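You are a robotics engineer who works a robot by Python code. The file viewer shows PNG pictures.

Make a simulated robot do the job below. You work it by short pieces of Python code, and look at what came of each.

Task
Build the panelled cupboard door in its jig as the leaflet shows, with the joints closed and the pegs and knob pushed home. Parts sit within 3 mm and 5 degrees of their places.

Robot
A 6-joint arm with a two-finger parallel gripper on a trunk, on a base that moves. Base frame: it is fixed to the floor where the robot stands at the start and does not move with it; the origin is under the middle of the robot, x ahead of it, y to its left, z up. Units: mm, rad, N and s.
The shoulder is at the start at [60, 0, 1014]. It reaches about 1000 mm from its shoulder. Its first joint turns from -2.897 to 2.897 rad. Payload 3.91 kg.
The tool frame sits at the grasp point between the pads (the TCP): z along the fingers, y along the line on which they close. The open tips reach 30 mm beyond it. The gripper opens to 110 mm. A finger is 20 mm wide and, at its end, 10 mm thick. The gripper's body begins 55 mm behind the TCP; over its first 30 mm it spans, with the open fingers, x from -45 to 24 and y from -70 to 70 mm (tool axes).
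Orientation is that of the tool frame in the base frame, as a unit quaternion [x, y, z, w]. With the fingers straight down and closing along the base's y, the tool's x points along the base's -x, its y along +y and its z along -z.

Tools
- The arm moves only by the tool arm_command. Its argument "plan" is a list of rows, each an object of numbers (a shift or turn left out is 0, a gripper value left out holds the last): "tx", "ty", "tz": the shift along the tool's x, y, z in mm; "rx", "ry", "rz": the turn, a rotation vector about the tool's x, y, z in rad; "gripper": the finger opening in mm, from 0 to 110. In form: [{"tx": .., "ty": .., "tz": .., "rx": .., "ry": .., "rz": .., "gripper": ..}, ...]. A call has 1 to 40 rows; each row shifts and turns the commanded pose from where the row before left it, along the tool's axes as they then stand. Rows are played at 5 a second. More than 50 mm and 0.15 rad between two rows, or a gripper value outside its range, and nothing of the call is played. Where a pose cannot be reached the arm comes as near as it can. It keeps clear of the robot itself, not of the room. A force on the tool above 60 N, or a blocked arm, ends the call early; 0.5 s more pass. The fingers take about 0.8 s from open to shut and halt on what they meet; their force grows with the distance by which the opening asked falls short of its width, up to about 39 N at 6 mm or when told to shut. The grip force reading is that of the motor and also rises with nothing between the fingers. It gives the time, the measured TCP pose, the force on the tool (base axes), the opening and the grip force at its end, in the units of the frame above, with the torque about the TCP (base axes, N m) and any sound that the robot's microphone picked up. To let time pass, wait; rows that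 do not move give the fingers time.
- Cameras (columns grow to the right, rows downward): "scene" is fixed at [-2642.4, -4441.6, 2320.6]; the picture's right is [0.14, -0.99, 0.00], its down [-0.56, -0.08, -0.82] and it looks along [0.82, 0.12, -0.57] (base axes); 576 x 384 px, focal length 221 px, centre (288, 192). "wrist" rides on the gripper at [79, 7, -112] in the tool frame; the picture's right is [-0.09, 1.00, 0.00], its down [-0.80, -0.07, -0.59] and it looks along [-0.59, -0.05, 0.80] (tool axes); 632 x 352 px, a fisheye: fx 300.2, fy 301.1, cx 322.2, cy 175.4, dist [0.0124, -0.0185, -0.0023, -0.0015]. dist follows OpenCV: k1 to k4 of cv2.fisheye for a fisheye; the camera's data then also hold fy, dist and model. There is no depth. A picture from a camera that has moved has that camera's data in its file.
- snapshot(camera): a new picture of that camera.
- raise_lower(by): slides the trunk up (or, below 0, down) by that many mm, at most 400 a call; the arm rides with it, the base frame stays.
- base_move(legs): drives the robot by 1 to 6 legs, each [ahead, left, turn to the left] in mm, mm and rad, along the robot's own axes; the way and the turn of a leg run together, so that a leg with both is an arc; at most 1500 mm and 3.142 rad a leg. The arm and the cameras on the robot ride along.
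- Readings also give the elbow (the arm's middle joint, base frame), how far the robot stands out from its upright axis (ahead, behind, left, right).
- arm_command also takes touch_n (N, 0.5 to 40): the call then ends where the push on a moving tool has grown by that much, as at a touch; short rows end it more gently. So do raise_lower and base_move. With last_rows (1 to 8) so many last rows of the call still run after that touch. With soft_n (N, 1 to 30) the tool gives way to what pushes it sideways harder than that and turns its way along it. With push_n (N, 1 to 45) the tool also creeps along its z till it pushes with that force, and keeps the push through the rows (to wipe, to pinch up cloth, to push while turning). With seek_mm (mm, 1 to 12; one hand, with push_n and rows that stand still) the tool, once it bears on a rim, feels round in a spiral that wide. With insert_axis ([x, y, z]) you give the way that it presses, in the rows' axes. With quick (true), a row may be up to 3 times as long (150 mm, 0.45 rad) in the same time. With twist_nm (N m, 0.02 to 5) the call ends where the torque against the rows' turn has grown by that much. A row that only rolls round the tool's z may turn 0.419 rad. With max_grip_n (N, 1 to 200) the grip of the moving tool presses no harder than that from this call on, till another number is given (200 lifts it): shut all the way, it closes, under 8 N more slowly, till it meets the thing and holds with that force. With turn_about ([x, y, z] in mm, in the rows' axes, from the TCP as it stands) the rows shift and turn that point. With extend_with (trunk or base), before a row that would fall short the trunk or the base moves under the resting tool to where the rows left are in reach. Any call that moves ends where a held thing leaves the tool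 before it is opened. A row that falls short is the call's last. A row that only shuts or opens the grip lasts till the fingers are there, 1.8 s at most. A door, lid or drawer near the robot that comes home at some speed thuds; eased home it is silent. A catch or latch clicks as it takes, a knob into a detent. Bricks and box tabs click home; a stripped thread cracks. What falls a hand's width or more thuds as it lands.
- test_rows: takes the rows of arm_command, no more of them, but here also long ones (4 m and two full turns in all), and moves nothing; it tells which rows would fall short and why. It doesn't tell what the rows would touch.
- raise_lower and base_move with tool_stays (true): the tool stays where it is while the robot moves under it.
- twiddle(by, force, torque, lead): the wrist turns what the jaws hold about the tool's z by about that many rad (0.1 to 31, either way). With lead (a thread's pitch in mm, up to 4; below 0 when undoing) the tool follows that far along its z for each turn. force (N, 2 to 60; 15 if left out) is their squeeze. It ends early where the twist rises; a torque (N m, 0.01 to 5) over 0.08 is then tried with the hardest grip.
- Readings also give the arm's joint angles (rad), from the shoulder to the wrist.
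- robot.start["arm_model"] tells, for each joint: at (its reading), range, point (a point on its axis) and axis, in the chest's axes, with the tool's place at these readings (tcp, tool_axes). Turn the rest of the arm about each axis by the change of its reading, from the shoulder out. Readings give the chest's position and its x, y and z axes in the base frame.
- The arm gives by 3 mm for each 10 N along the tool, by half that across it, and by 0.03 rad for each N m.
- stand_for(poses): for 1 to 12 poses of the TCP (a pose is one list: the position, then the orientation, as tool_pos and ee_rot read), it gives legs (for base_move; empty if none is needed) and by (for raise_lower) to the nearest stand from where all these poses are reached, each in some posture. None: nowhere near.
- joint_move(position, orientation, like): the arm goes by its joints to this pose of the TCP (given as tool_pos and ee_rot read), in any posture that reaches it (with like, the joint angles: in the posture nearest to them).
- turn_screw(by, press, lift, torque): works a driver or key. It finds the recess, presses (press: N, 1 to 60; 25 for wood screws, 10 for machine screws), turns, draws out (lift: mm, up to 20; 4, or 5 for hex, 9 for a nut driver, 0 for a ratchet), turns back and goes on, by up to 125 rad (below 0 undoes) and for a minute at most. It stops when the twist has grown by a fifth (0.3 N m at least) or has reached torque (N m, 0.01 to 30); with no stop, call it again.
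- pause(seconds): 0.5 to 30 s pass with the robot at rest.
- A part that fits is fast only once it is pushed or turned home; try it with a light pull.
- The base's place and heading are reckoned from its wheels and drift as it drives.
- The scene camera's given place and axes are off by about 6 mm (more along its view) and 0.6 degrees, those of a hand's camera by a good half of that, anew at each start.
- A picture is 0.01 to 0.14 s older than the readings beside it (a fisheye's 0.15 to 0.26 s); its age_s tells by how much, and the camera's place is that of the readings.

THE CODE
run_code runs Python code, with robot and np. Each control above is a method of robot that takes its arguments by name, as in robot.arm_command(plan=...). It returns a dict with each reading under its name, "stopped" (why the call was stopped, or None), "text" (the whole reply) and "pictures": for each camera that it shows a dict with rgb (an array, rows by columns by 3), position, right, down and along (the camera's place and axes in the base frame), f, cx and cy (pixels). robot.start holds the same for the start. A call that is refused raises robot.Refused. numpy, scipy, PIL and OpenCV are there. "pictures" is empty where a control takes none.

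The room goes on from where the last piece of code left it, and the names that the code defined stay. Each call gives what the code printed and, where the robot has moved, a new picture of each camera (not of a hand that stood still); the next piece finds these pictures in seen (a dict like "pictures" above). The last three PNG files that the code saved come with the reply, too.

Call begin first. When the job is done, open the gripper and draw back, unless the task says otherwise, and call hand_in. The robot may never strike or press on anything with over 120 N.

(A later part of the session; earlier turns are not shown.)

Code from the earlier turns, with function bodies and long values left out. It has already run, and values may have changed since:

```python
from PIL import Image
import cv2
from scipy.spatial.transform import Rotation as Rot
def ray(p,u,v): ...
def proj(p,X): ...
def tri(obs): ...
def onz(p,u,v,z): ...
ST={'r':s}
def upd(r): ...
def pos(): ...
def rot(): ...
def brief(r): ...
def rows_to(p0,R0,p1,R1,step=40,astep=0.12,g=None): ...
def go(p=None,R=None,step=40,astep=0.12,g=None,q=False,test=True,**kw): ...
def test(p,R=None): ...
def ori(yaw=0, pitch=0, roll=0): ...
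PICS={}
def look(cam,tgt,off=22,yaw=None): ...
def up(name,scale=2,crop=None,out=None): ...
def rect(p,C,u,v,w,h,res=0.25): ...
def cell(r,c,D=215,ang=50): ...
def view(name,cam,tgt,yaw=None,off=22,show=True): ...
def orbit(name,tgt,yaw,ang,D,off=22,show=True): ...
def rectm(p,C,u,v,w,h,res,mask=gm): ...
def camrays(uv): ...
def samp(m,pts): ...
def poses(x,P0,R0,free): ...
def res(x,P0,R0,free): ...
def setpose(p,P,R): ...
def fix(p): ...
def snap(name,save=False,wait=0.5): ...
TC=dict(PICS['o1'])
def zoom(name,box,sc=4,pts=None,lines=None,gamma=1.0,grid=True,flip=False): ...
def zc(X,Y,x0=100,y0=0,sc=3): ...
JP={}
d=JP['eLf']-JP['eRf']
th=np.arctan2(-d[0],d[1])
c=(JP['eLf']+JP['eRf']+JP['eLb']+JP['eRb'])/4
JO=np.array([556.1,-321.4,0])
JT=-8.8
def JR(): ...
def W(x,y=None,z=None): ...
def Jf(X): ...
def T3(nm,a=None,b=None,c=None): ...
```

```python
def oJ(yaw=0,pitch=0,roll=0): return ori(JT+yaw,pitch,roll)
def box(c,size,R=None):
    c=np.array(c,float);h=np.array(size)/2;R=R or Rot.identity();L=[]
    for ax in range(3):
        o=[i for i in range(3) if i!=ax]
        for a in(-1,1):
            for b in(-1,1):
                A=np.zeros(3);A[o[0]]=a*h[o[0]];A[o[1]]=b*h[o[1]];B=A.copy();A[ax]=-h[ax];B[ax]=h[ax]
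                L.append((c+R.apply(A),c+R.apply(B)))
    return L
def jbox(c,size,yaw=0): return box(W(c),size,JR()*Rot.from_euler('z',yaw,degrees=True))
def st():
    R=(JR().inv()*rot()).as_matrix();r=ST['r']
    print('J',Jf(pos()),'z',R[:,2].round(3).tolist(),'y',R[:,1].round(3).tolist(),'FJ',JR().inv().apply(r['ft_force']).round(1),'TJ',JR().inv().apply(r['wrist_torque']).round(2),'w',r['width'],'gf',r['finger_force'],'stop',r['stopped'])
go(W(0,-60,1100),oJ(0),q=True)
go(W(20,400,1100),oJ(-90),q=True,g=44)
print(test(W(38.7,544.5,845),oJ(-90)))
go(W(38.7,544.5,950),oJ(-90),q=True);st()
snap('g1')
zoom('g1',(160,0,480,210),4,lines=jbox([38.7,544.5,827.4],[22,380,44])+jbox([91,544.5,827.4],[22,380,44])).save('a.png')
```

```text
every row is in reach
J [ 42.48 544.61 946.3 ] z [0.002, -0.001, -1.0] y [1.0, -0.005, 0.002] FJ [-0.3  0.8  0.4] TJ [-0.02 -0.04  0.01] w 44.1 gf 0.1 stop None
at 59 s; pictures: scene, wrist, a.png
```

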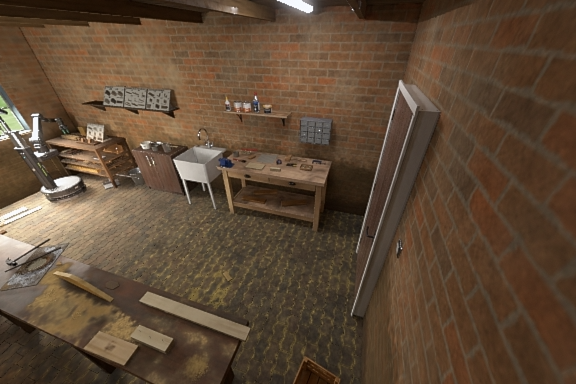

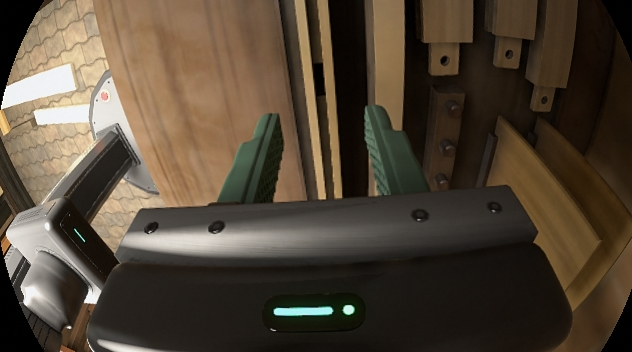

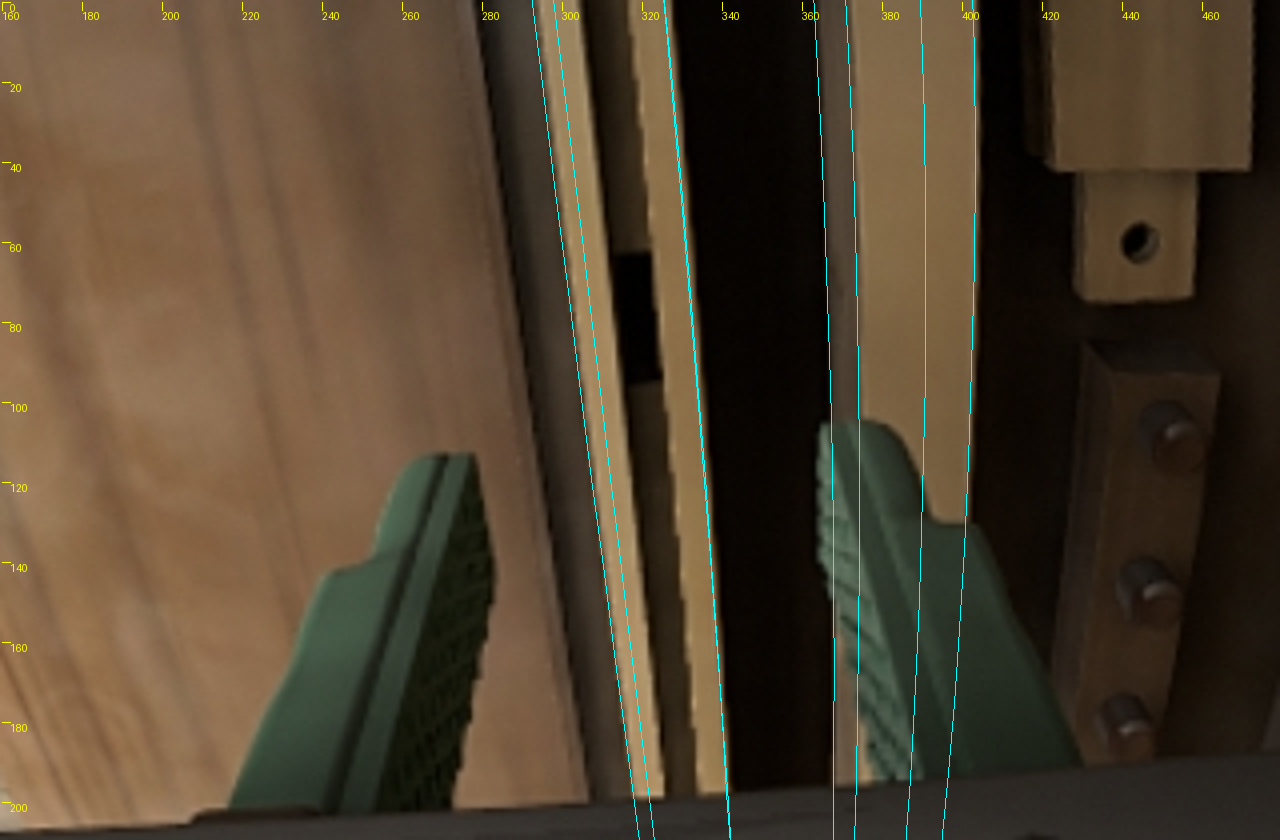

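```python
def errs(p,R):
    return JR().inv().apply(pos()-p), JR().inv().apply((rot()*R.inv()).as_rotvec())*1000
tp,tRr=W(39.2,544.5,920),oJ(-90)
for i in range(3):
    go(tp,tRr,q=True);print(errs(tp,tRr))
for i in range(3):
    upd(robot.arm_command(plan=[{}]));print('z',errs(tp,tRr))
for i in range(4):
    upd(robot.arm_command(plan=[{'tz':-3},{'tz':3}]));print('w',errs(tp,tRr))
print(ST['r']['text'])
```

```text
(array([-0.75, -0.01, -0.2 ]), array([ 0.  ,  0.  , -4.94]))
(array([-0.82,  0.49,  1.3 ]), array([-1.3 , -1.52,  6.34]))
(array([-0.27, -1.76, -0.2 ]), array([ 0.  ,  0.  , -4.94]))
z (array([-0.18, -1.74, -0.1 ]), array([ 0.  ,  0.  , -4.94]))
z (array([-0.18, -1.74, -0.1 ]), array([ 0.  ,  0.  , -4.94]))
z (array([-0.03, -2.02,  0.  ]), array([ 0.  ,  0.  , -4.94]))
w (array([-1.1 ,  0.34,  0.7 ]), array([ 0.  ,  0.  , -4.94]))
w (array([-1.01,  0.36,  1.  ]), array([ 0.  ,  0.  , -4.94]))
w (array([-1.07,  0.75,  0.8 ]), array([ 0.  ,  0.  , -4.94]))
w (array([-2.06, -1.32,  0.5 ]), array([ 0.  ,  0.  , -4.94]))
time_s: 65.3
tool_pos: [675.9, 209.7, 920.5]
ee_rot: [0.761, 0.649, 0.0, 0.0]
ft_force: [-0.6, -0.1, -0.2]
wrist_torque: [-0.03, -0.03, -0.01]
width: 44.1
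finger_force: 0.1
joint angles: [-0.428, 0.967, 0.0, 0.956, -0.002, 1.216, 2.155]
elbow: [356.4, 132.9, 1297.7]
joints allow a turn about the tool's z of: [0.873, -5.061]
trunk travel left (down, up): [-429.0, 111.0]
robot x, y, heading: [1.9, -2.7, 0.0]
stands out: [736.0, 280.0, 320.0, 280.0]
chest position: [1.7, -0.2, 1013.6]
chest axes: [[1.0, 0.0, -0.0017], [0.0, 1.0, -0.0009], [0.0017, 0.0009, 1.0]]
at 65 s; pictures: scene, wrist
```

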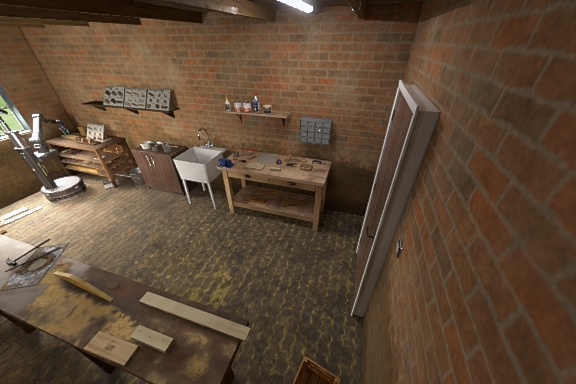

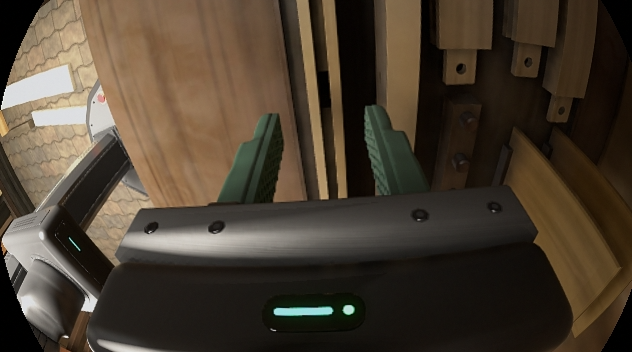

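```python
def patch(p): return cv2.cvtColor(p['rgb'],cv2.COLOR_RGB2GRAY)[20:130,420:560].astype(np.float32)
ref=None
for i in range(7):
    upd(robot.arm_command(plan=[{'tz':-3},{'tz':3}] if i<5 else [{'tx':-3*(-1)**i},{'tx':3*(-1)**i}]));p=snap('tmp')
    g=patch(p)
    if ref is None: ref=g
    wm=np.eye(2,3,dtype=np.float32);cc,wm=cv2.findTransformECC(ref,g,wm,cv2.MOTION_TRANSLATION)
    print(errs(tp,tRr),Jf(p['raw'][0]),wm[:,2],ST['r']['joint angles'],ST['r']['ee_rot'])
```

```text
(array([-1.82, -1.59,  0.6 ]), array([ 0.  ,  0.  , -4.94])) [  46.71  623.18 1032.7 ] [0. 0.] [-0.428, 0.969, 0.0, 0.956, -0.002, 1.216, 2.155] [0.761, 0.649, 0.0, 0.0]
(array([-1.78, -1.18,  0.8 ]), array([ 0.  ,  0.  , -4.94])) [  46.76  623.49 1032.9 ] [-0.25  0.3 ] [-0.428, 0.969, 0.0, 0.955, -0.002, 1.218, 2.155] [0.761, 0.649, 0.0, 0.0]
(array([-0.95, -0.65,  1.3 ]), array([ 0.  ,  0.  , -4.94])) [  46.7   623.89 1032.6 ] [-0.05  0.84] [-0.428, 0.969, 0.0, 0.955, -0.002, 1.218, 2.155] [0.761, 0.649, 0.0, 0.0]
(array([ 0.79, -0.78,  1.3 ]), array([ 0.  ,  0.  , -4.94])) [  46.98  623.43 1032.9 ] [-0.47  0.09] [-0.428, 0.969, 0.0, 0.955, -0.002, 1.218, 2.155] [0.761, 0.649, 0.0, 0.0]
(array([ 0.83, -0.37,  1.  ]), array([ 0.  ,  0.  , -4.94])) [  46.61  623.17 1033.4 ] [-0.36  0.63] [-0.428, 0.969, 0.0, 0.953, -0.002, 1.218, 2.155] [0.761, 0.649, 0.0, 0.0]
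(array([ 0.24, -1.17,  0.8 ]), array([ 0.  ,  0.  , -4.94])) [  46.92  624.43 1033.1 ] [-0.72  0.97] [-0.428, 0.97, 0.0, 0.951, -0.002, 1.218, 2.155] [0.761, 0.649, 0.0, 0.0]
(array([ 0.17, -1.38,  0.7 ]), array([ 0.  ,  0.  , -4.94])) [  46.86  624.22 1033.1 ] [-0.59  0.68] [-0.428, 0.97, 0.0, 0.951, -0.002, 1.218, 2.155] [0.761, 0.649, 0.0, 0.0]
at 74 s; pictures: scene, wrist
```

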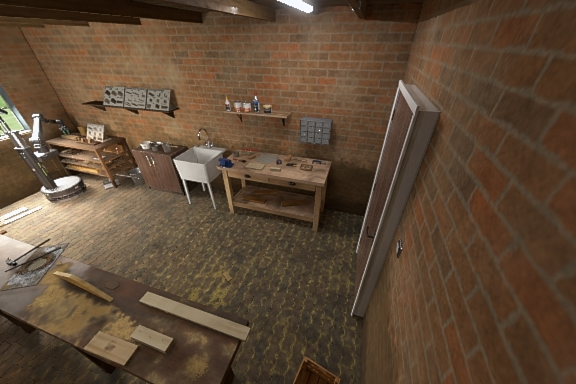

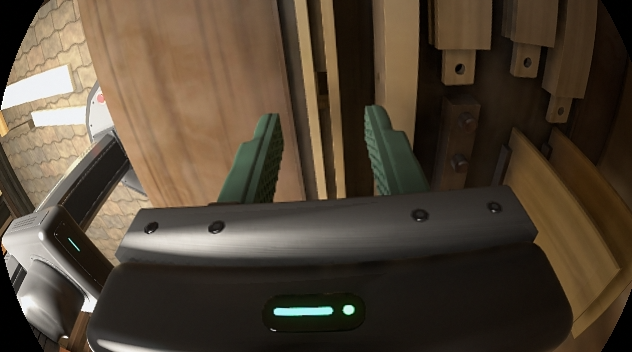

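```python
EST={'p':pos(),'R':rot()}
def reset_est(): EST['p']=pos();EST['R']=rot()
def mv(p=None,R=None,step=40,astep=0.12,g=None,gain=0.4,v=False,hold=0,**kw):
    p0,R0=EST['p'],EST['R']
    p=p0 if p is None else np.array(p,float);R=R0 if R is None else R
    rows=rows_to(p0,R0,p,R,step,astep,g)+[{}]*hold
    for i in range(0,len(rows),40):
        r=upd(robot.arm_command(plan=rows[i:i+40],**kw))
        if r['stopped']: break
    if r['stopped'] or any(k in kw for k in('push_n','soft_n','seek_mm')) or np.linalg.norm(pos()-p)>8:
        reset_est()
    else:
        k=0.8 if np.linalg.norm(p-p0)>120 else gain
        EST['p']=p+k*(pos()-p);EST['R']=Rot.from_rotvec(gain*0.7*(rot()*R.inv()).as_rotvec())*R
    ex=[l for l in r['text'].split('\n') if not any(l.startswith(k) for k in('time_s','tool_pos','ee_rot','ft_force','wrist_torque','width','finger_force','joint','elbow','trunk travel','robot x','stands out','chest'))]
    if v or r['stopped']: st()
    if ex: print('   ',ex)
    return r
def rel(dJ,**kw):
    kw.setdefault('gain',0)
    return mv(EST['p']+JR().apply(dJ),**kw)
def grip(w,**kw):
    r=upd(robot.arm_command(plan=[{'gripper':float(w)}],**kw));return r
mv(W(39.2,544.5,895),oJ(-90),g=37,v=True)
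mv(W(39.2,544.5,850),oJ(-90),step=15,touch_n=6,v=True)
snap('g2',save=True)
```

```text
J [ 38.1  544.84 893.8 ] z [0.0, -0.003, -1.0] y [1.0, 0.008, 0.0] FJ [ 0.4  0.2 -0.6] TJ [ 0.03  0.   -0.02] w 36.9 gf 0.0 stop None
J [ 39.64 544.68 851.7 ] z [0.0, -0.003, -1.0] y [1.0, 0.008, 0.0] FJ [ 0.2  0.6 -0.8] TJ [-0.01 -0.02  0.  ] w 36.9 gf 0.1 stop None
at 77 s; pictures: scene, wrist, g2.png
```

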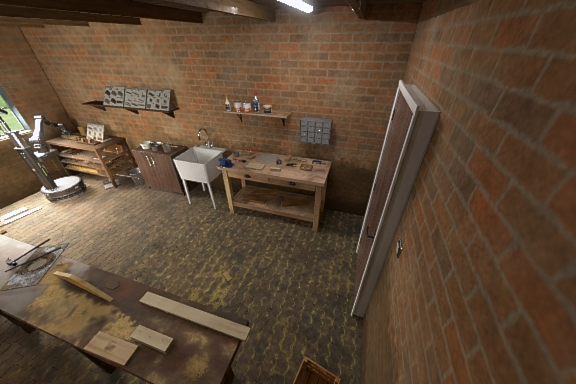

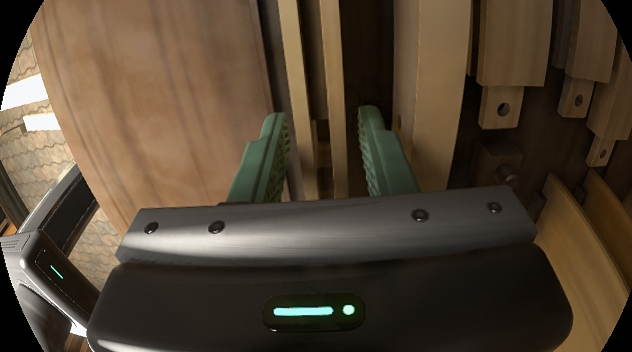

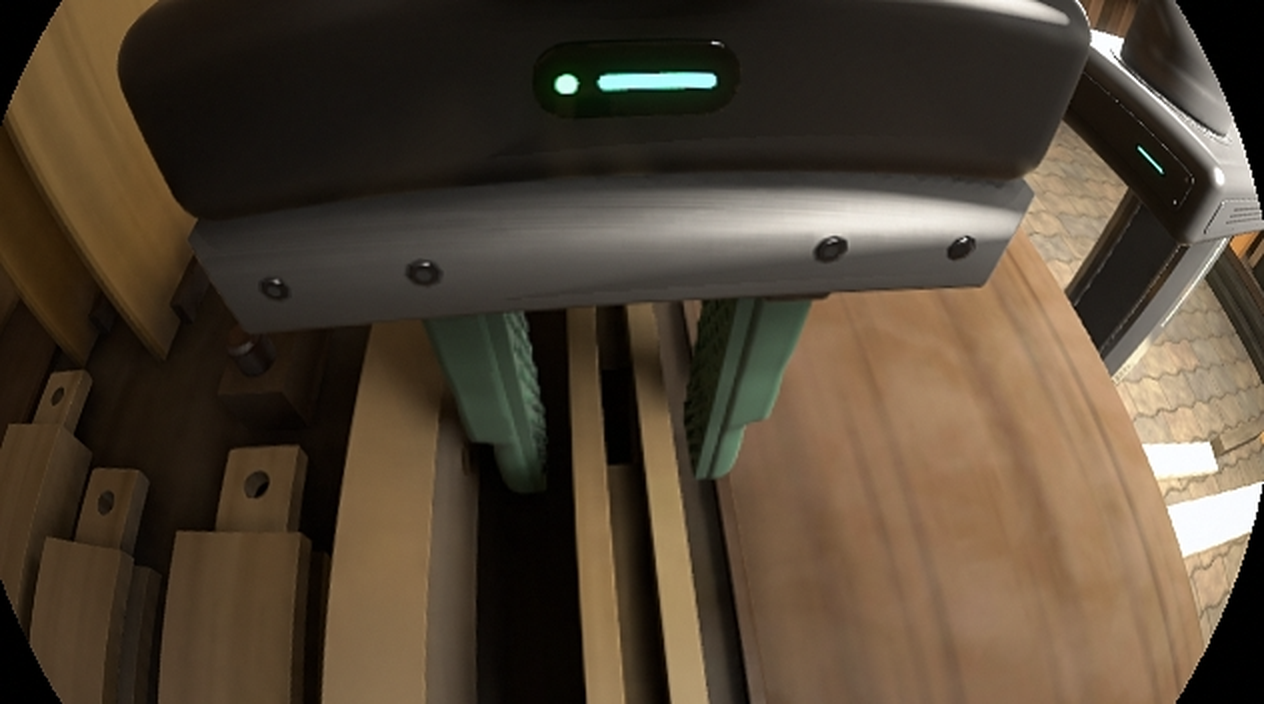

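```python
grip(0);st()
rel([0,0,15],step=8,v=True)
rel([0,0,95],step=25,v=True)
snap('g3')
zoom('g3',(220,0,420,210),5).save('a.png')
```

```text
J [ 39.65 544.58 851.4 ] z [-0.003, 0.005, -1.0] y [1.0, 0.005, -0.003] FJ [0.2 0.2 0.1] TJ [-0.03 -0.02 -0.03] w 21.7 gf 38.8 stop None
J [ 38.53 544.   866.  ] z [-0.003, 0.005, -1.0] y [1.0, 0.006, -0.003] FJ [-0.5 -0.3 -1.7] TJ [ 0.02 -0.01 -0.01] w 21.7 gf 38.9 stop None
J [ 38.96 544.47 959.3 ] z [-0.005, 0.004, -1.0] y [1.0, 0.006, -0.005] FJ [ 0.5 -0.2 -1.5] TJ [-0.01  0.03  0.01] w 21.7 gf 39.2 stop None
at 80 s; pictures: scene, wrist, a.png
```

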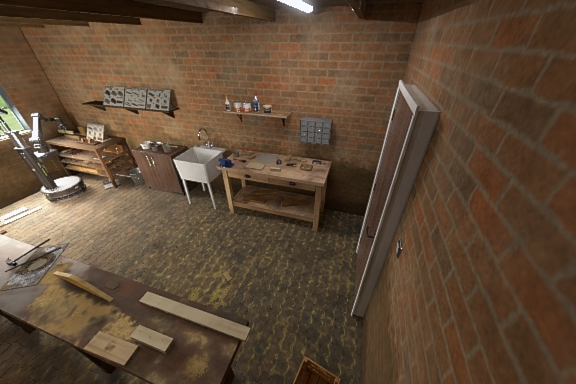

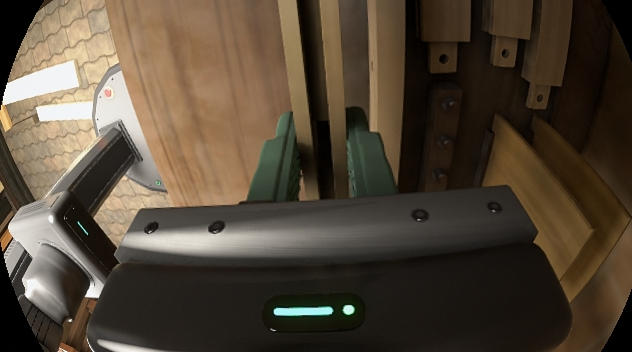

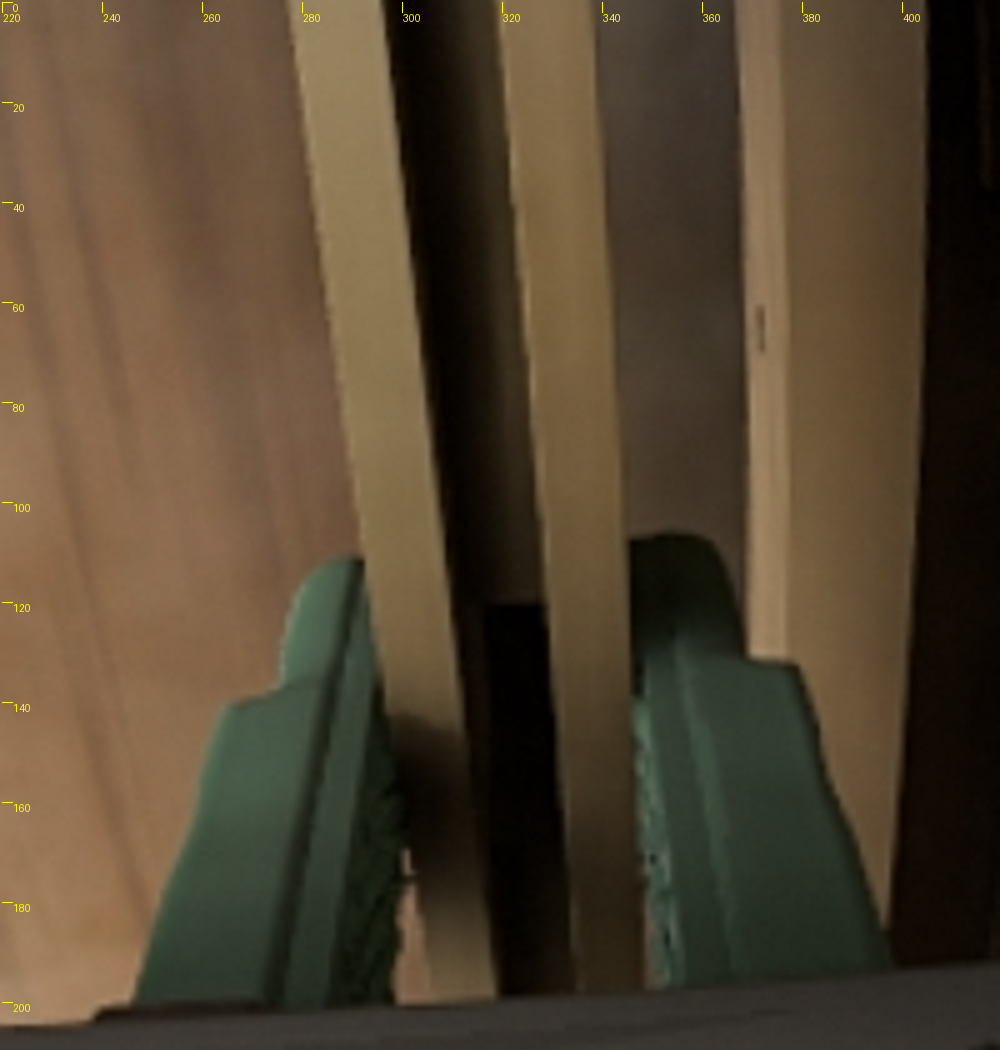

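```python
def tcam(name):
    q=dict(TC);q['rgb']=PICS[name]['rgb'];return q
q=tcam('g3')
for nm,pts in dict(Lout=[(290,0),(360,520),(430,990)],Lin=[(380,0),(450,560),(498,990)],Rin=[(497,0),(541,520),(576,990)],Rout=[(594,0),(627,500)]).items():
    print(nm,[onz(q,*zc(X,Y,220,0,5),2.3)[:2] for X,Y in pts])
print([onz(q,*zc(510,604,220,0,5),z) for z in(10,12,14)])
mv(W(0,0,960),oJ(-90),step=30,v=True)
mv(W(0,0,940),oJ(-90),step=10,v=True)
snap('g4')
JIG=lambda: sum([jbox([sx*18,sy*85,867],[13,50,30]) for sx in(-1,1) for sy in(-1,1)],[])
zoom('g4',(200,0,440,210),5,lines=JIG()).save('a.png')
```

```text
Lout [array([ 69.01, -10.43]), array([ 25.83, -10.56]), array([-25.83, -10.76])]
Lin [array([68.13, -3.84]), array([21.44, -3.46]), array([-26.4 ,  -3.81])]
Rin [array([67.23,  4.67]), array([24.44,  4.47]), array([-27.07,   4.14])]
Rout [array([66.68, 11.72]), array([25.7 , 11.71])]
[array([13.05,  0.85, 10.  ]), array([12.06,  0.75, 12.  ]), array([11.07,  0.65, 14.  ])]
J [ 31.23 451.29 960.4 ] z [-0.003, 0.005, -1.0] y [1.0, 0.006, -0.003] FJ [ 0.2 -1.2  0.9] TJ [-0.02  0.05 -0.01] w 0.0 gf 30.0 stop stopped in row 5: the held thing left the tool; the commanded pose is now the measured one
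    ['heard: thud', 'stopped in row 5: the held thing left the tool; the commanded pose is now the measured one']
J [ -0.34   0.25 940.2 ] z [-0.006, 0.005, -1.0] y [1.0, 0.001, -0.006] FJ [0.1 0.  0.6] TJ [ 0.    0.   -0.01] w 0.0 gf 30.0 stop None
at 93 s; pictures: scene, wrist, a.png
```

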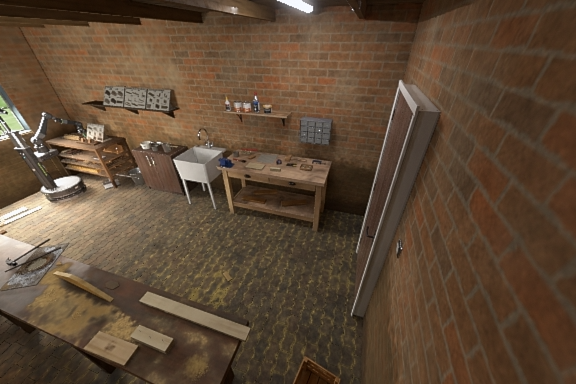

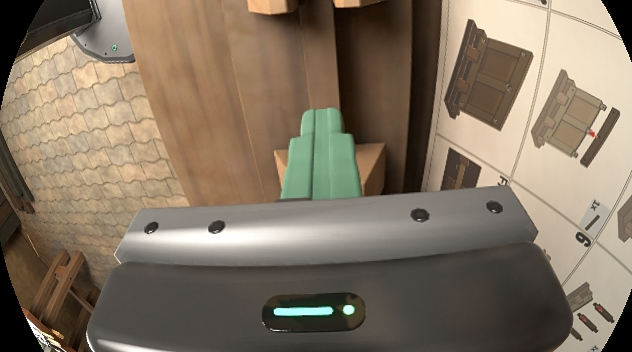

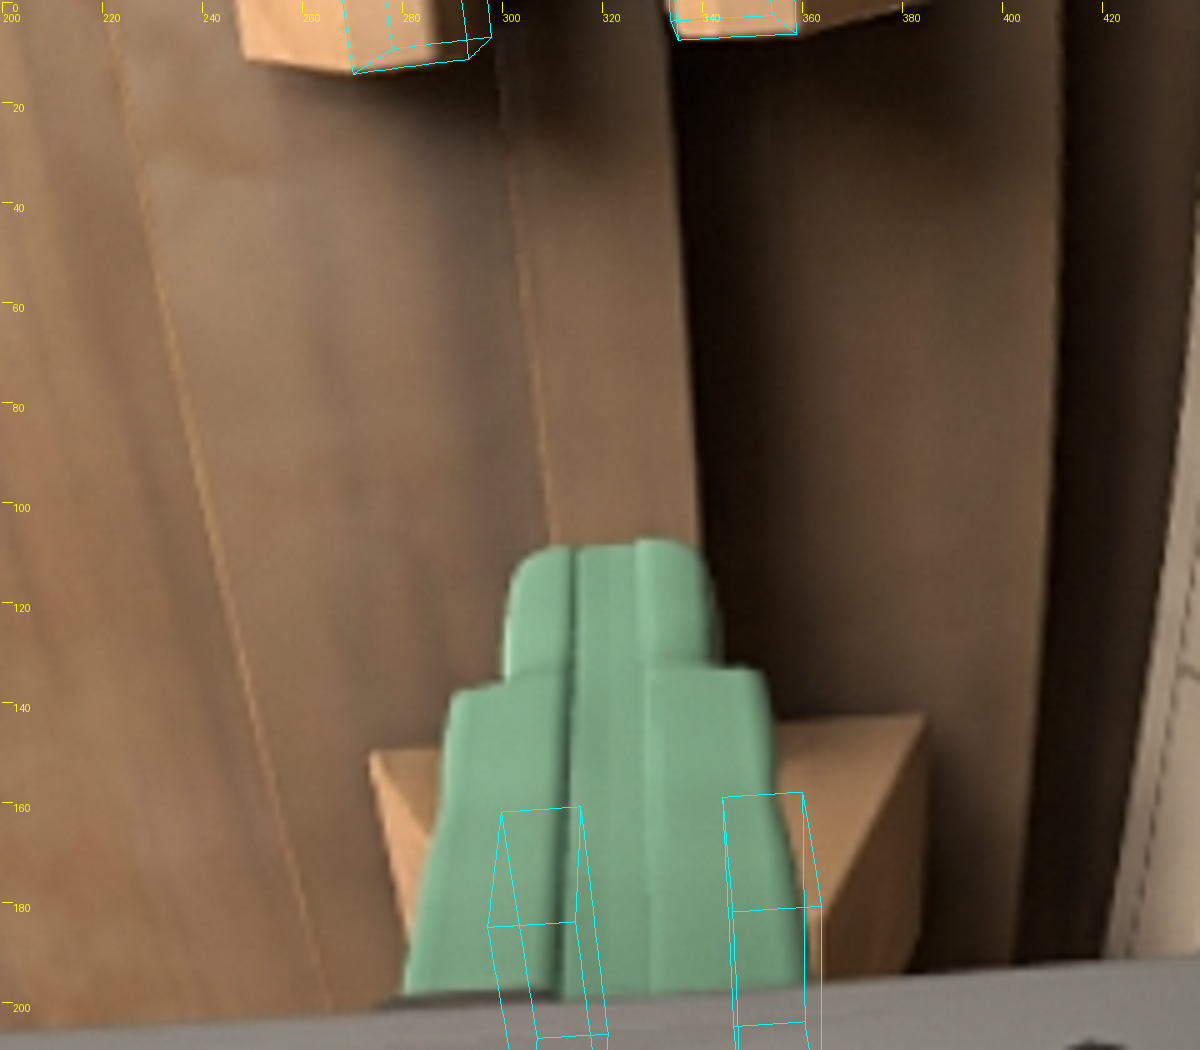

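```python
mv(W(-20,60,1090),oJ(-45),g=110)
P,R=look(W(-110,480,1220),W(60,480,810),yaw=JT)
mv(P,R,v=True)
snap('d1',save=True)
```

```text
J [ -29.77  469.47 1108.9 ] z [0.008, 0.003, -1.0] y [0.003, 1.0, 0.003] FJ [-0.2  0.1 -0.6] TJ [0.02 0.01 0.  ] w 109.7 gf 0.1 stop None
at 99 s; pictures: scene, wrist, d1.png
```

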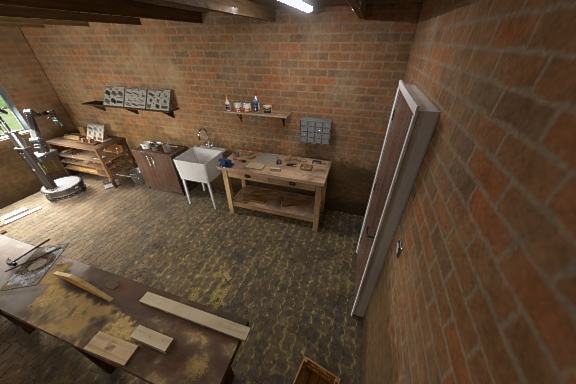

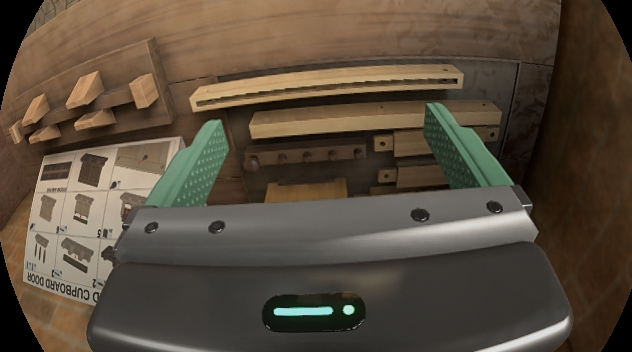

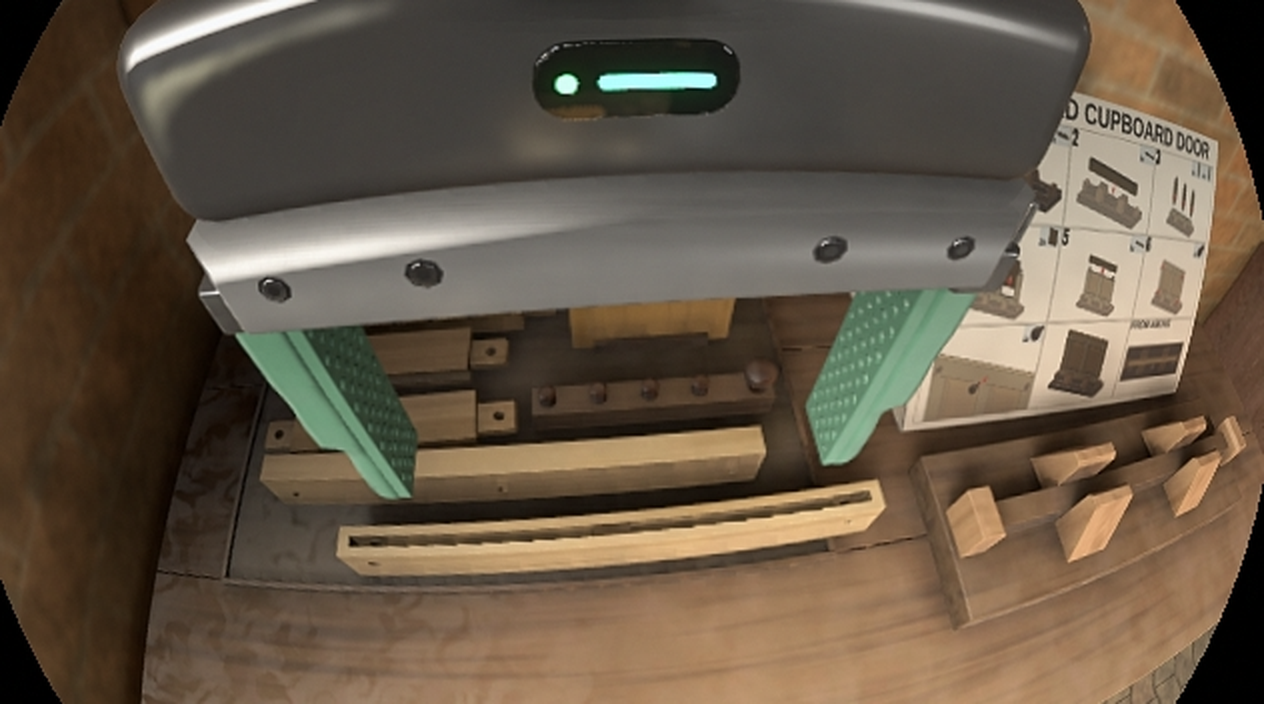

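```python
class Stop(Exception): pass
_mv=mv
def mv(*a,ok=False,**kw):
    r=_mv(*a,**kw)
    if r['stopped'] and not ok: raise Stop(r['stopped'])
    return r
P,R=look(W(-170,470,1040),W(40,460,830),yaw=JT)
print(test(P,R));mv(P,R,v=True)
snap('d2')
zoom('d1',(170,50,490,150),4).save('a.png')
zoom('d2',(110,30,530,170),3).save('b.png')
```

```text
every row is in reach
J [-52.68 465.12 968.5 ] z [0.388, -0.003, -0.922] y [0.006, 1.0, -0.001] FJ [ 0.3 -0.5  0.3] TJ [-0.01 -0.03  0.  ] w 109.7 gf 0.0 stop None
at 101 s; pictures: scene, wrist, a.png, b.png
```

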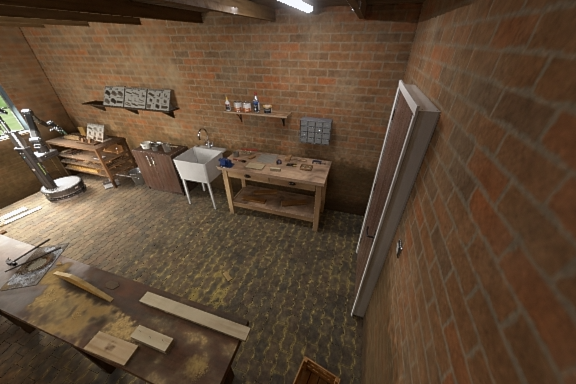

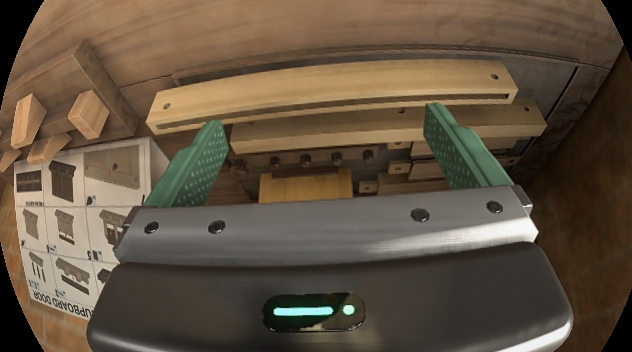

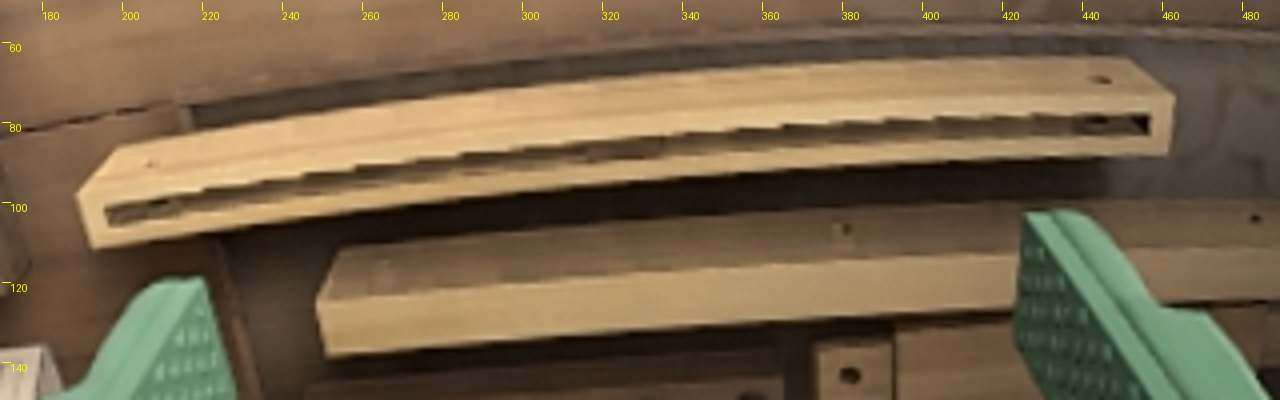

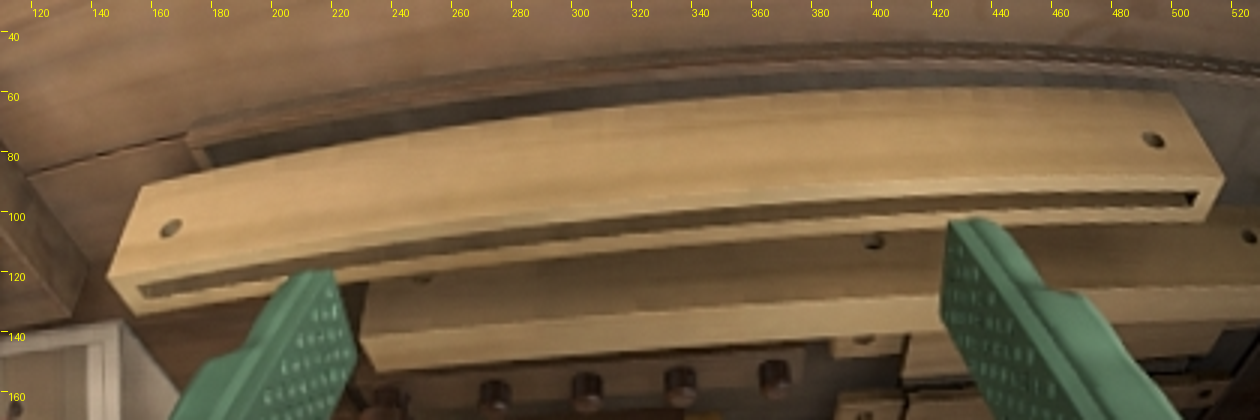

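```python
Q={}
for nm,a,b in[('Rf',(77,196),(107,274)),('Rb',(92,250),(135,315)),('Lf',(1175,95),(1225,177)),('Lb',(1169,153),(1203,221)),('Rfb',(114,146),(142,186)),('Lfb',(1130,57),(1173,94)),('hR',(152,163),(170,228)),('hL',(1099,79),(1153,140)),('s2Rf',(315,300),(358,338))]:
    X,e=tri([(PICS['d1'],*zc(*a,170,50,4)),(PICS['d2'],*zc(*b,110,30,3))]);Q[nm]=Jf(X);print(nm,Jf(X),np.abs(e).max())
c=(Q['Rf']+Q['Rb']+Q['Lf']+Q['Lb'])/4;d=Q['Lf']+Q['Lb']-Q['Rf']-Q['Rb']
yaw=np.degrees(np.arctan2(-d[0],d[1]));tilt=np.degrees(np.arctan2(d[2],d[1]));print(c,yaw,tilt,np.linalg.norm(d)/2)
RS=JR()*Rot.from_euler('z',yaw,degrees=True)*Rot.from_euler('x',tilt,degrees=True)
RG=RS*ori(-90)
mv(W(c+[0,0,100]),RG,g=37)
mv(W(c+[0,0,55]),RG,v=True)
snap('g5')
zoom('g5',(200,0,440,210),4,lines=box(W(c)-RS.apply([0,0,22]),[22,380,44],RS)+box(W(c)-RS.apply([0,0,11]),[8,24,0],RS)).save('a.png')
```

```text
Rf [ 24.09 278.35 853.29] 0.5
Rb [ 44.27 279.47 856.08] 0.4
Lf [ 20.18 657.48 851.01] 0.2
Lb [ 41.53 657.38 851.43] 0.3
Rfb [ 21.47 278.97 812.71] 0.4
Lfb [ 20.47 657.59 807.36] 0.8
hR [ 21.01 303.43 839.89] 1.0
hL [ 20.27 635.36 834.11] 0.2
s2Rf [ 76.27 356.56 852.99] 0.2
[ 32.52 468.17 852.95] 0.5041200235316119 -0.5244409743629292 378.5528262365029
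J [ 33.2  467.99 904.6 ] z [-0.001, -0.01, -1.0] y [1.0, 0.006, -0.001] FJ [-1.1  0.1  0.5] TJ [ 0.02 -0.01  0.  ] w 36.8 gf 0.1 stop None
at 105 s; pictures: scene, wrist, a.png
```

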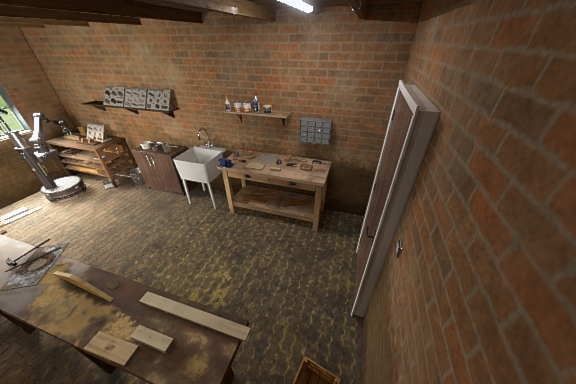

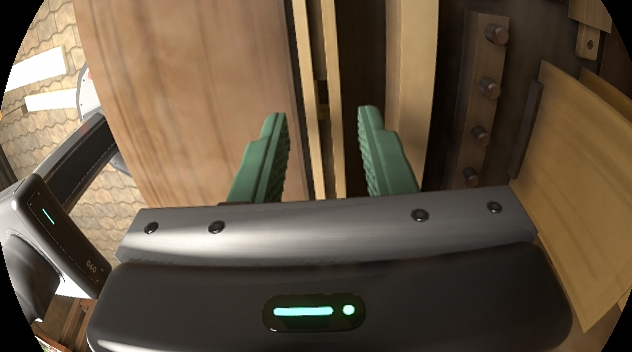

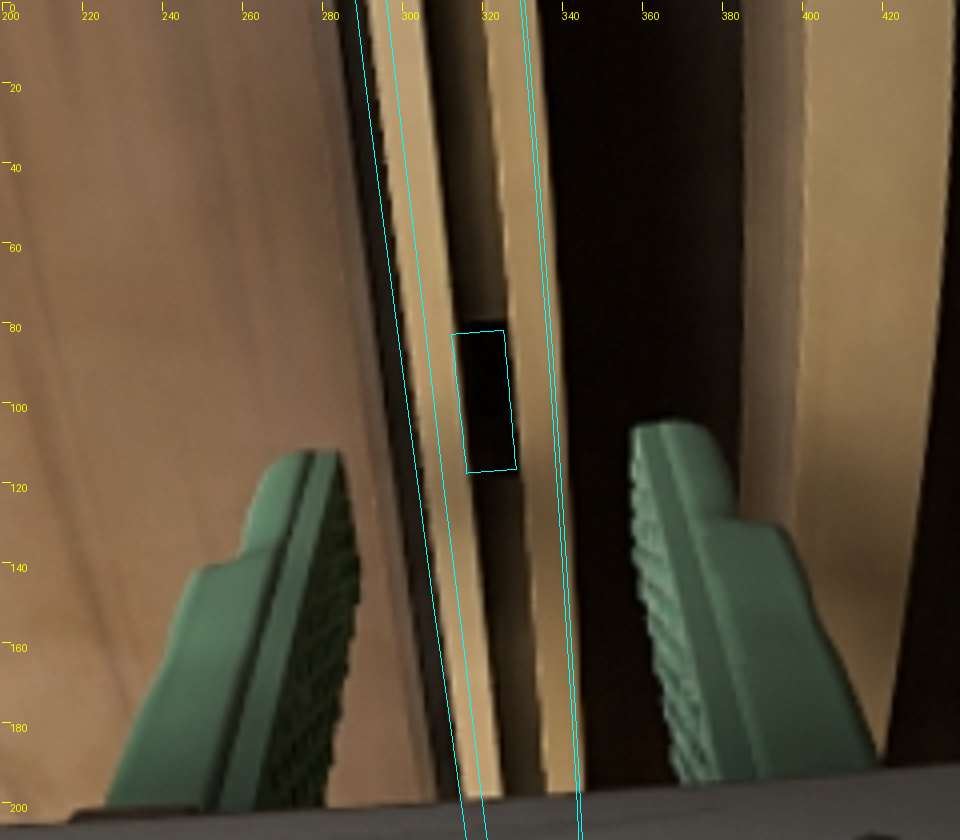

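```python
mv(W(33.8,468.8,846),RG,step=15,touch_n=5,v=True)
grip(0);st()
snap('h0')
rel([0,0,20],step=5,v=True)
snap('h1')
for d in(-10,10): rel([0,d,0],step=5)
snap('h2',wait=2);st()
for d in(-30,30): rel([0,d,0],step=15)
snap('h3',wait=2);st()
Image.fromarray(np.hstack([np.array(zoom(n,(270,0,380,210),3)) for n in('h0','h1','h2','h3')])).save('a.png')
```

```text
J [ 32.63 469.01 845.6 ] z [-0.001, -0.01, -1.0] y [1.0, 0.006, -0.001] FJ [ 0.  -0.1 -0.3] TJ [-0.    0.03  0.  ] w 36.8 gf 0.0 stop None
J [ 32.26 469.46 846.7 ] z [-0.001, -0.01, -1.0] y [1.0, 0.006, -0.001] FJ [ 0.2 -0.4 -0.4] TJ [ 0.02 -0.02  0.  ] w 21.7 gf 39.1 stop None
J [ 32.75 469.54 867.4 ] z [-0.003, -0.013, -1.0] y [1.0, 0.006, -0.003] FJ [ 0.2 -0.8 -1.9] TJ [ 0.02 -0.02 -0.01] w 21.7 gf 38.7 stop None
J [ 32.54 469.61 867.6 ] z [-0.002, -0.012, -1.0] y [1.0, 0.008, -0.002] FJ [-0.6 -0.1 -1.1] TJ [0.01 0.   0.  ] w 21.7 gf 39.3 stop None
J [ 34.22 469.87 865.8 ] z [-0.002, -0.012, -1.0] y [1.0, 0.008, -0.002] FJ [ 0.2 -0.4 -1.4] TJ [0.01 0.04 0.01] w 21.7 gf 38.5 stop None
at 118 s; pictures: scene, wrist, a.png
```

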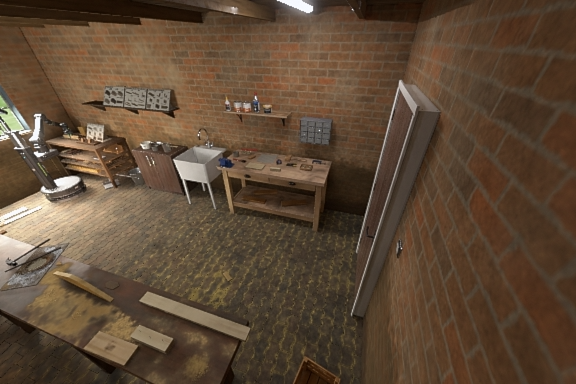

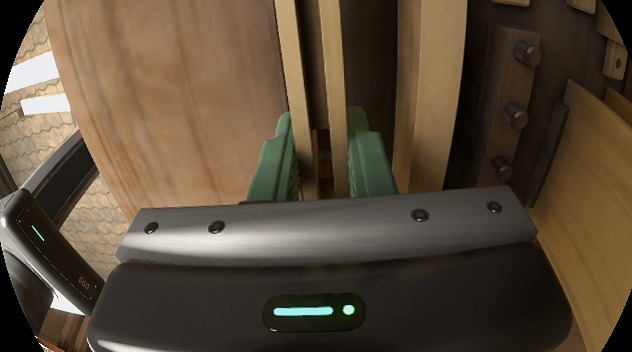

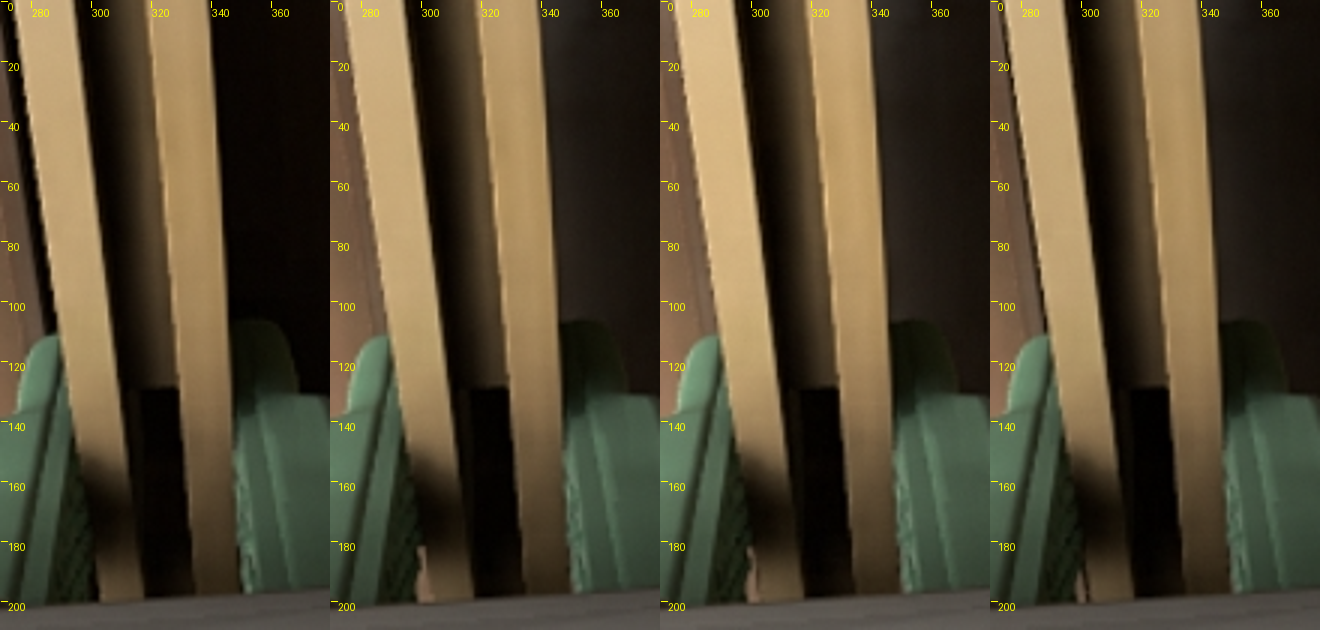

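```python
mv(W(20,468.8,932),oJ(-90),step=8)
mv(W(0,240,932),oJ(-90),step=12,v=True)
mv(W(0,0,932),oJ(-90),step=12,v=True)
snap('g6')
zoom('g6',(220,0,420,210),5,lines=JIG()).save('a.png')
```

```text
J [ -1.41 243.15 934.4 ] z [-0.005, -0.003, -1.0] y [1.0, 0.001, -0.005] FJ [ 0.4 -0.  -1.6] TJ [-0.03 -0.02  0.02] w 21.7 gf 39.1 stop None
J [  2.67   0.41 930.7 ] z [-0.004, -0.002, -1.0] y [1.0, 0.001, -0.004] FJ [-0.1 -0.1 -1.4] TJ [-0.01 -0.    0.02] w 21.7 gf 39.1 stop None
at 130 s; pictures: scene, wrist, a.png
```

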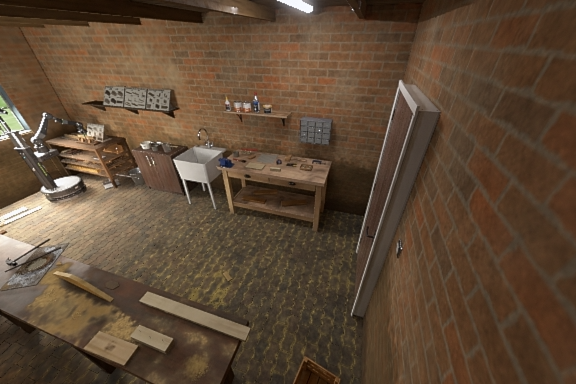

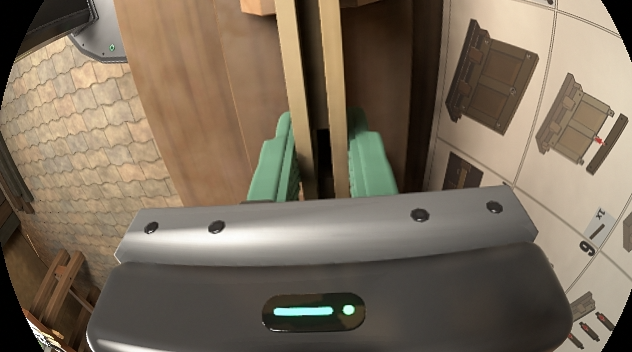

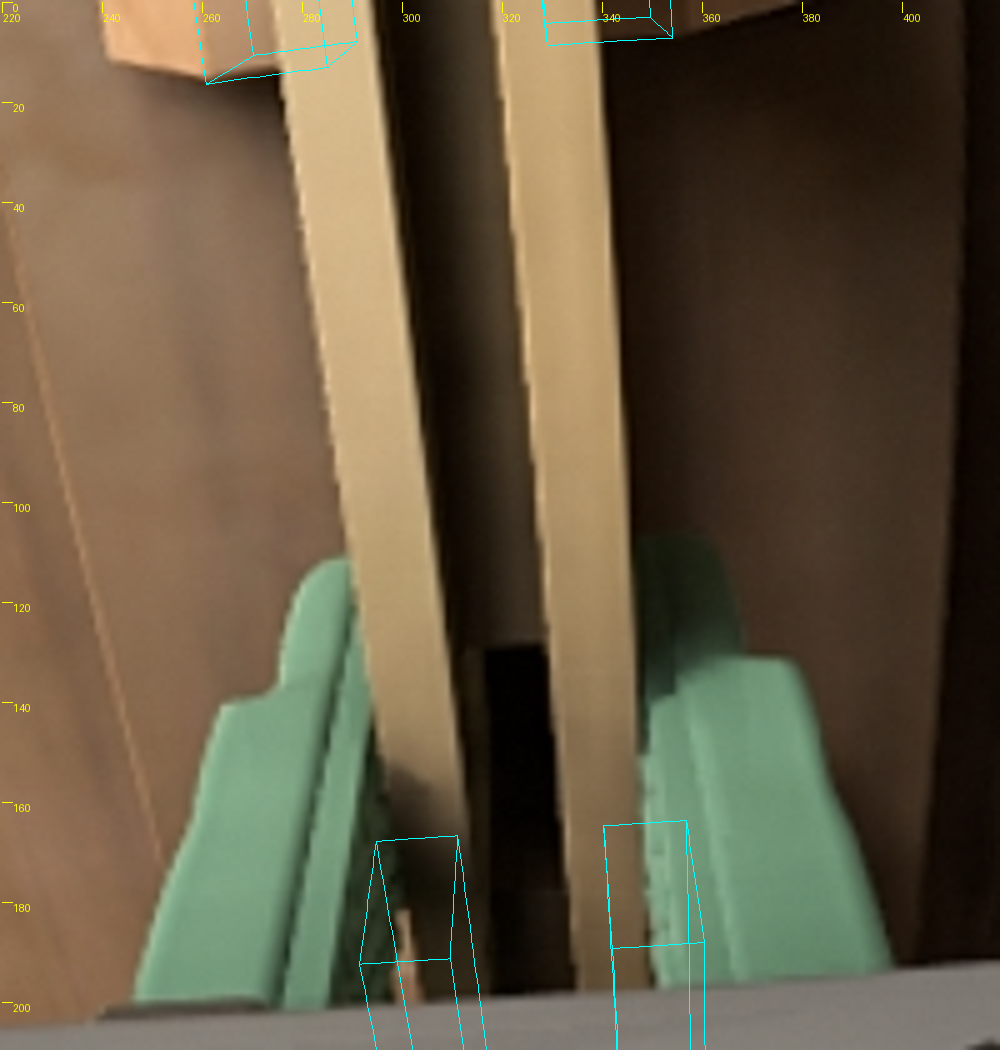

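```python
mv(W(0.2,0.3,922),oJ(-90),step=5,v=True)
mv(W(0.2,0.3,905),oJ(-90),step=3,touch_n=5,v=True,gain=0,ok=True)
if not ST['r']['stopped']:
    rel([0,0,-21],step=2,touch_n=6,v=True,ok=True)
snap('g7',save=True);st()
```

```text
J [ -1.11   0.64 923.4 ] z [0.003, 0.003, -1.0] y [1.0, 0.001, 0.003] FJ [-0.5 -0.1 -1.6] TJ [ 0.03 -0.01  0.03] w 21.7 gf 38.9 stop None
J [  0.73   0.52 904.4 ] z [0.001, 0.004, -1.0] y [1.0, 0.001, 0.001] FJ [-0.7 -0.7 -1.2] TJ [0.03 0.05 0.04] w 21.7 gf 39.1 stop None
J [ -0.05   0.3  893.9 ] z [-0.002, 0.001, -1.0] y [1.0, -0.002, -0.002] FJ [-0.1  1.6 -1.7] TJ [ 0.   -0.02 -0.03] w 21.7 gf 39.5 stop stopped in row 8: the force on the tool changed by as much as was asked; the commanded pose now lies on the row's line, as far along as the tool got
    ["stopped in row 8: the force on the tool changed by as much as was asked; the commanded pose now lies on the row's line, as far along as the tool got"]
J [  0.05   0.31 894.3 ] z [-0.002, 0.001, -1.0] y [1.0, -0.002, -0.002] FJ [-1.6 -0.6 -0.6] TJ [-0.    0.02  0.  ] w 21.7 gf 38.3 stop None
at 136 s; pictures: scene, wrist, g7.png
```

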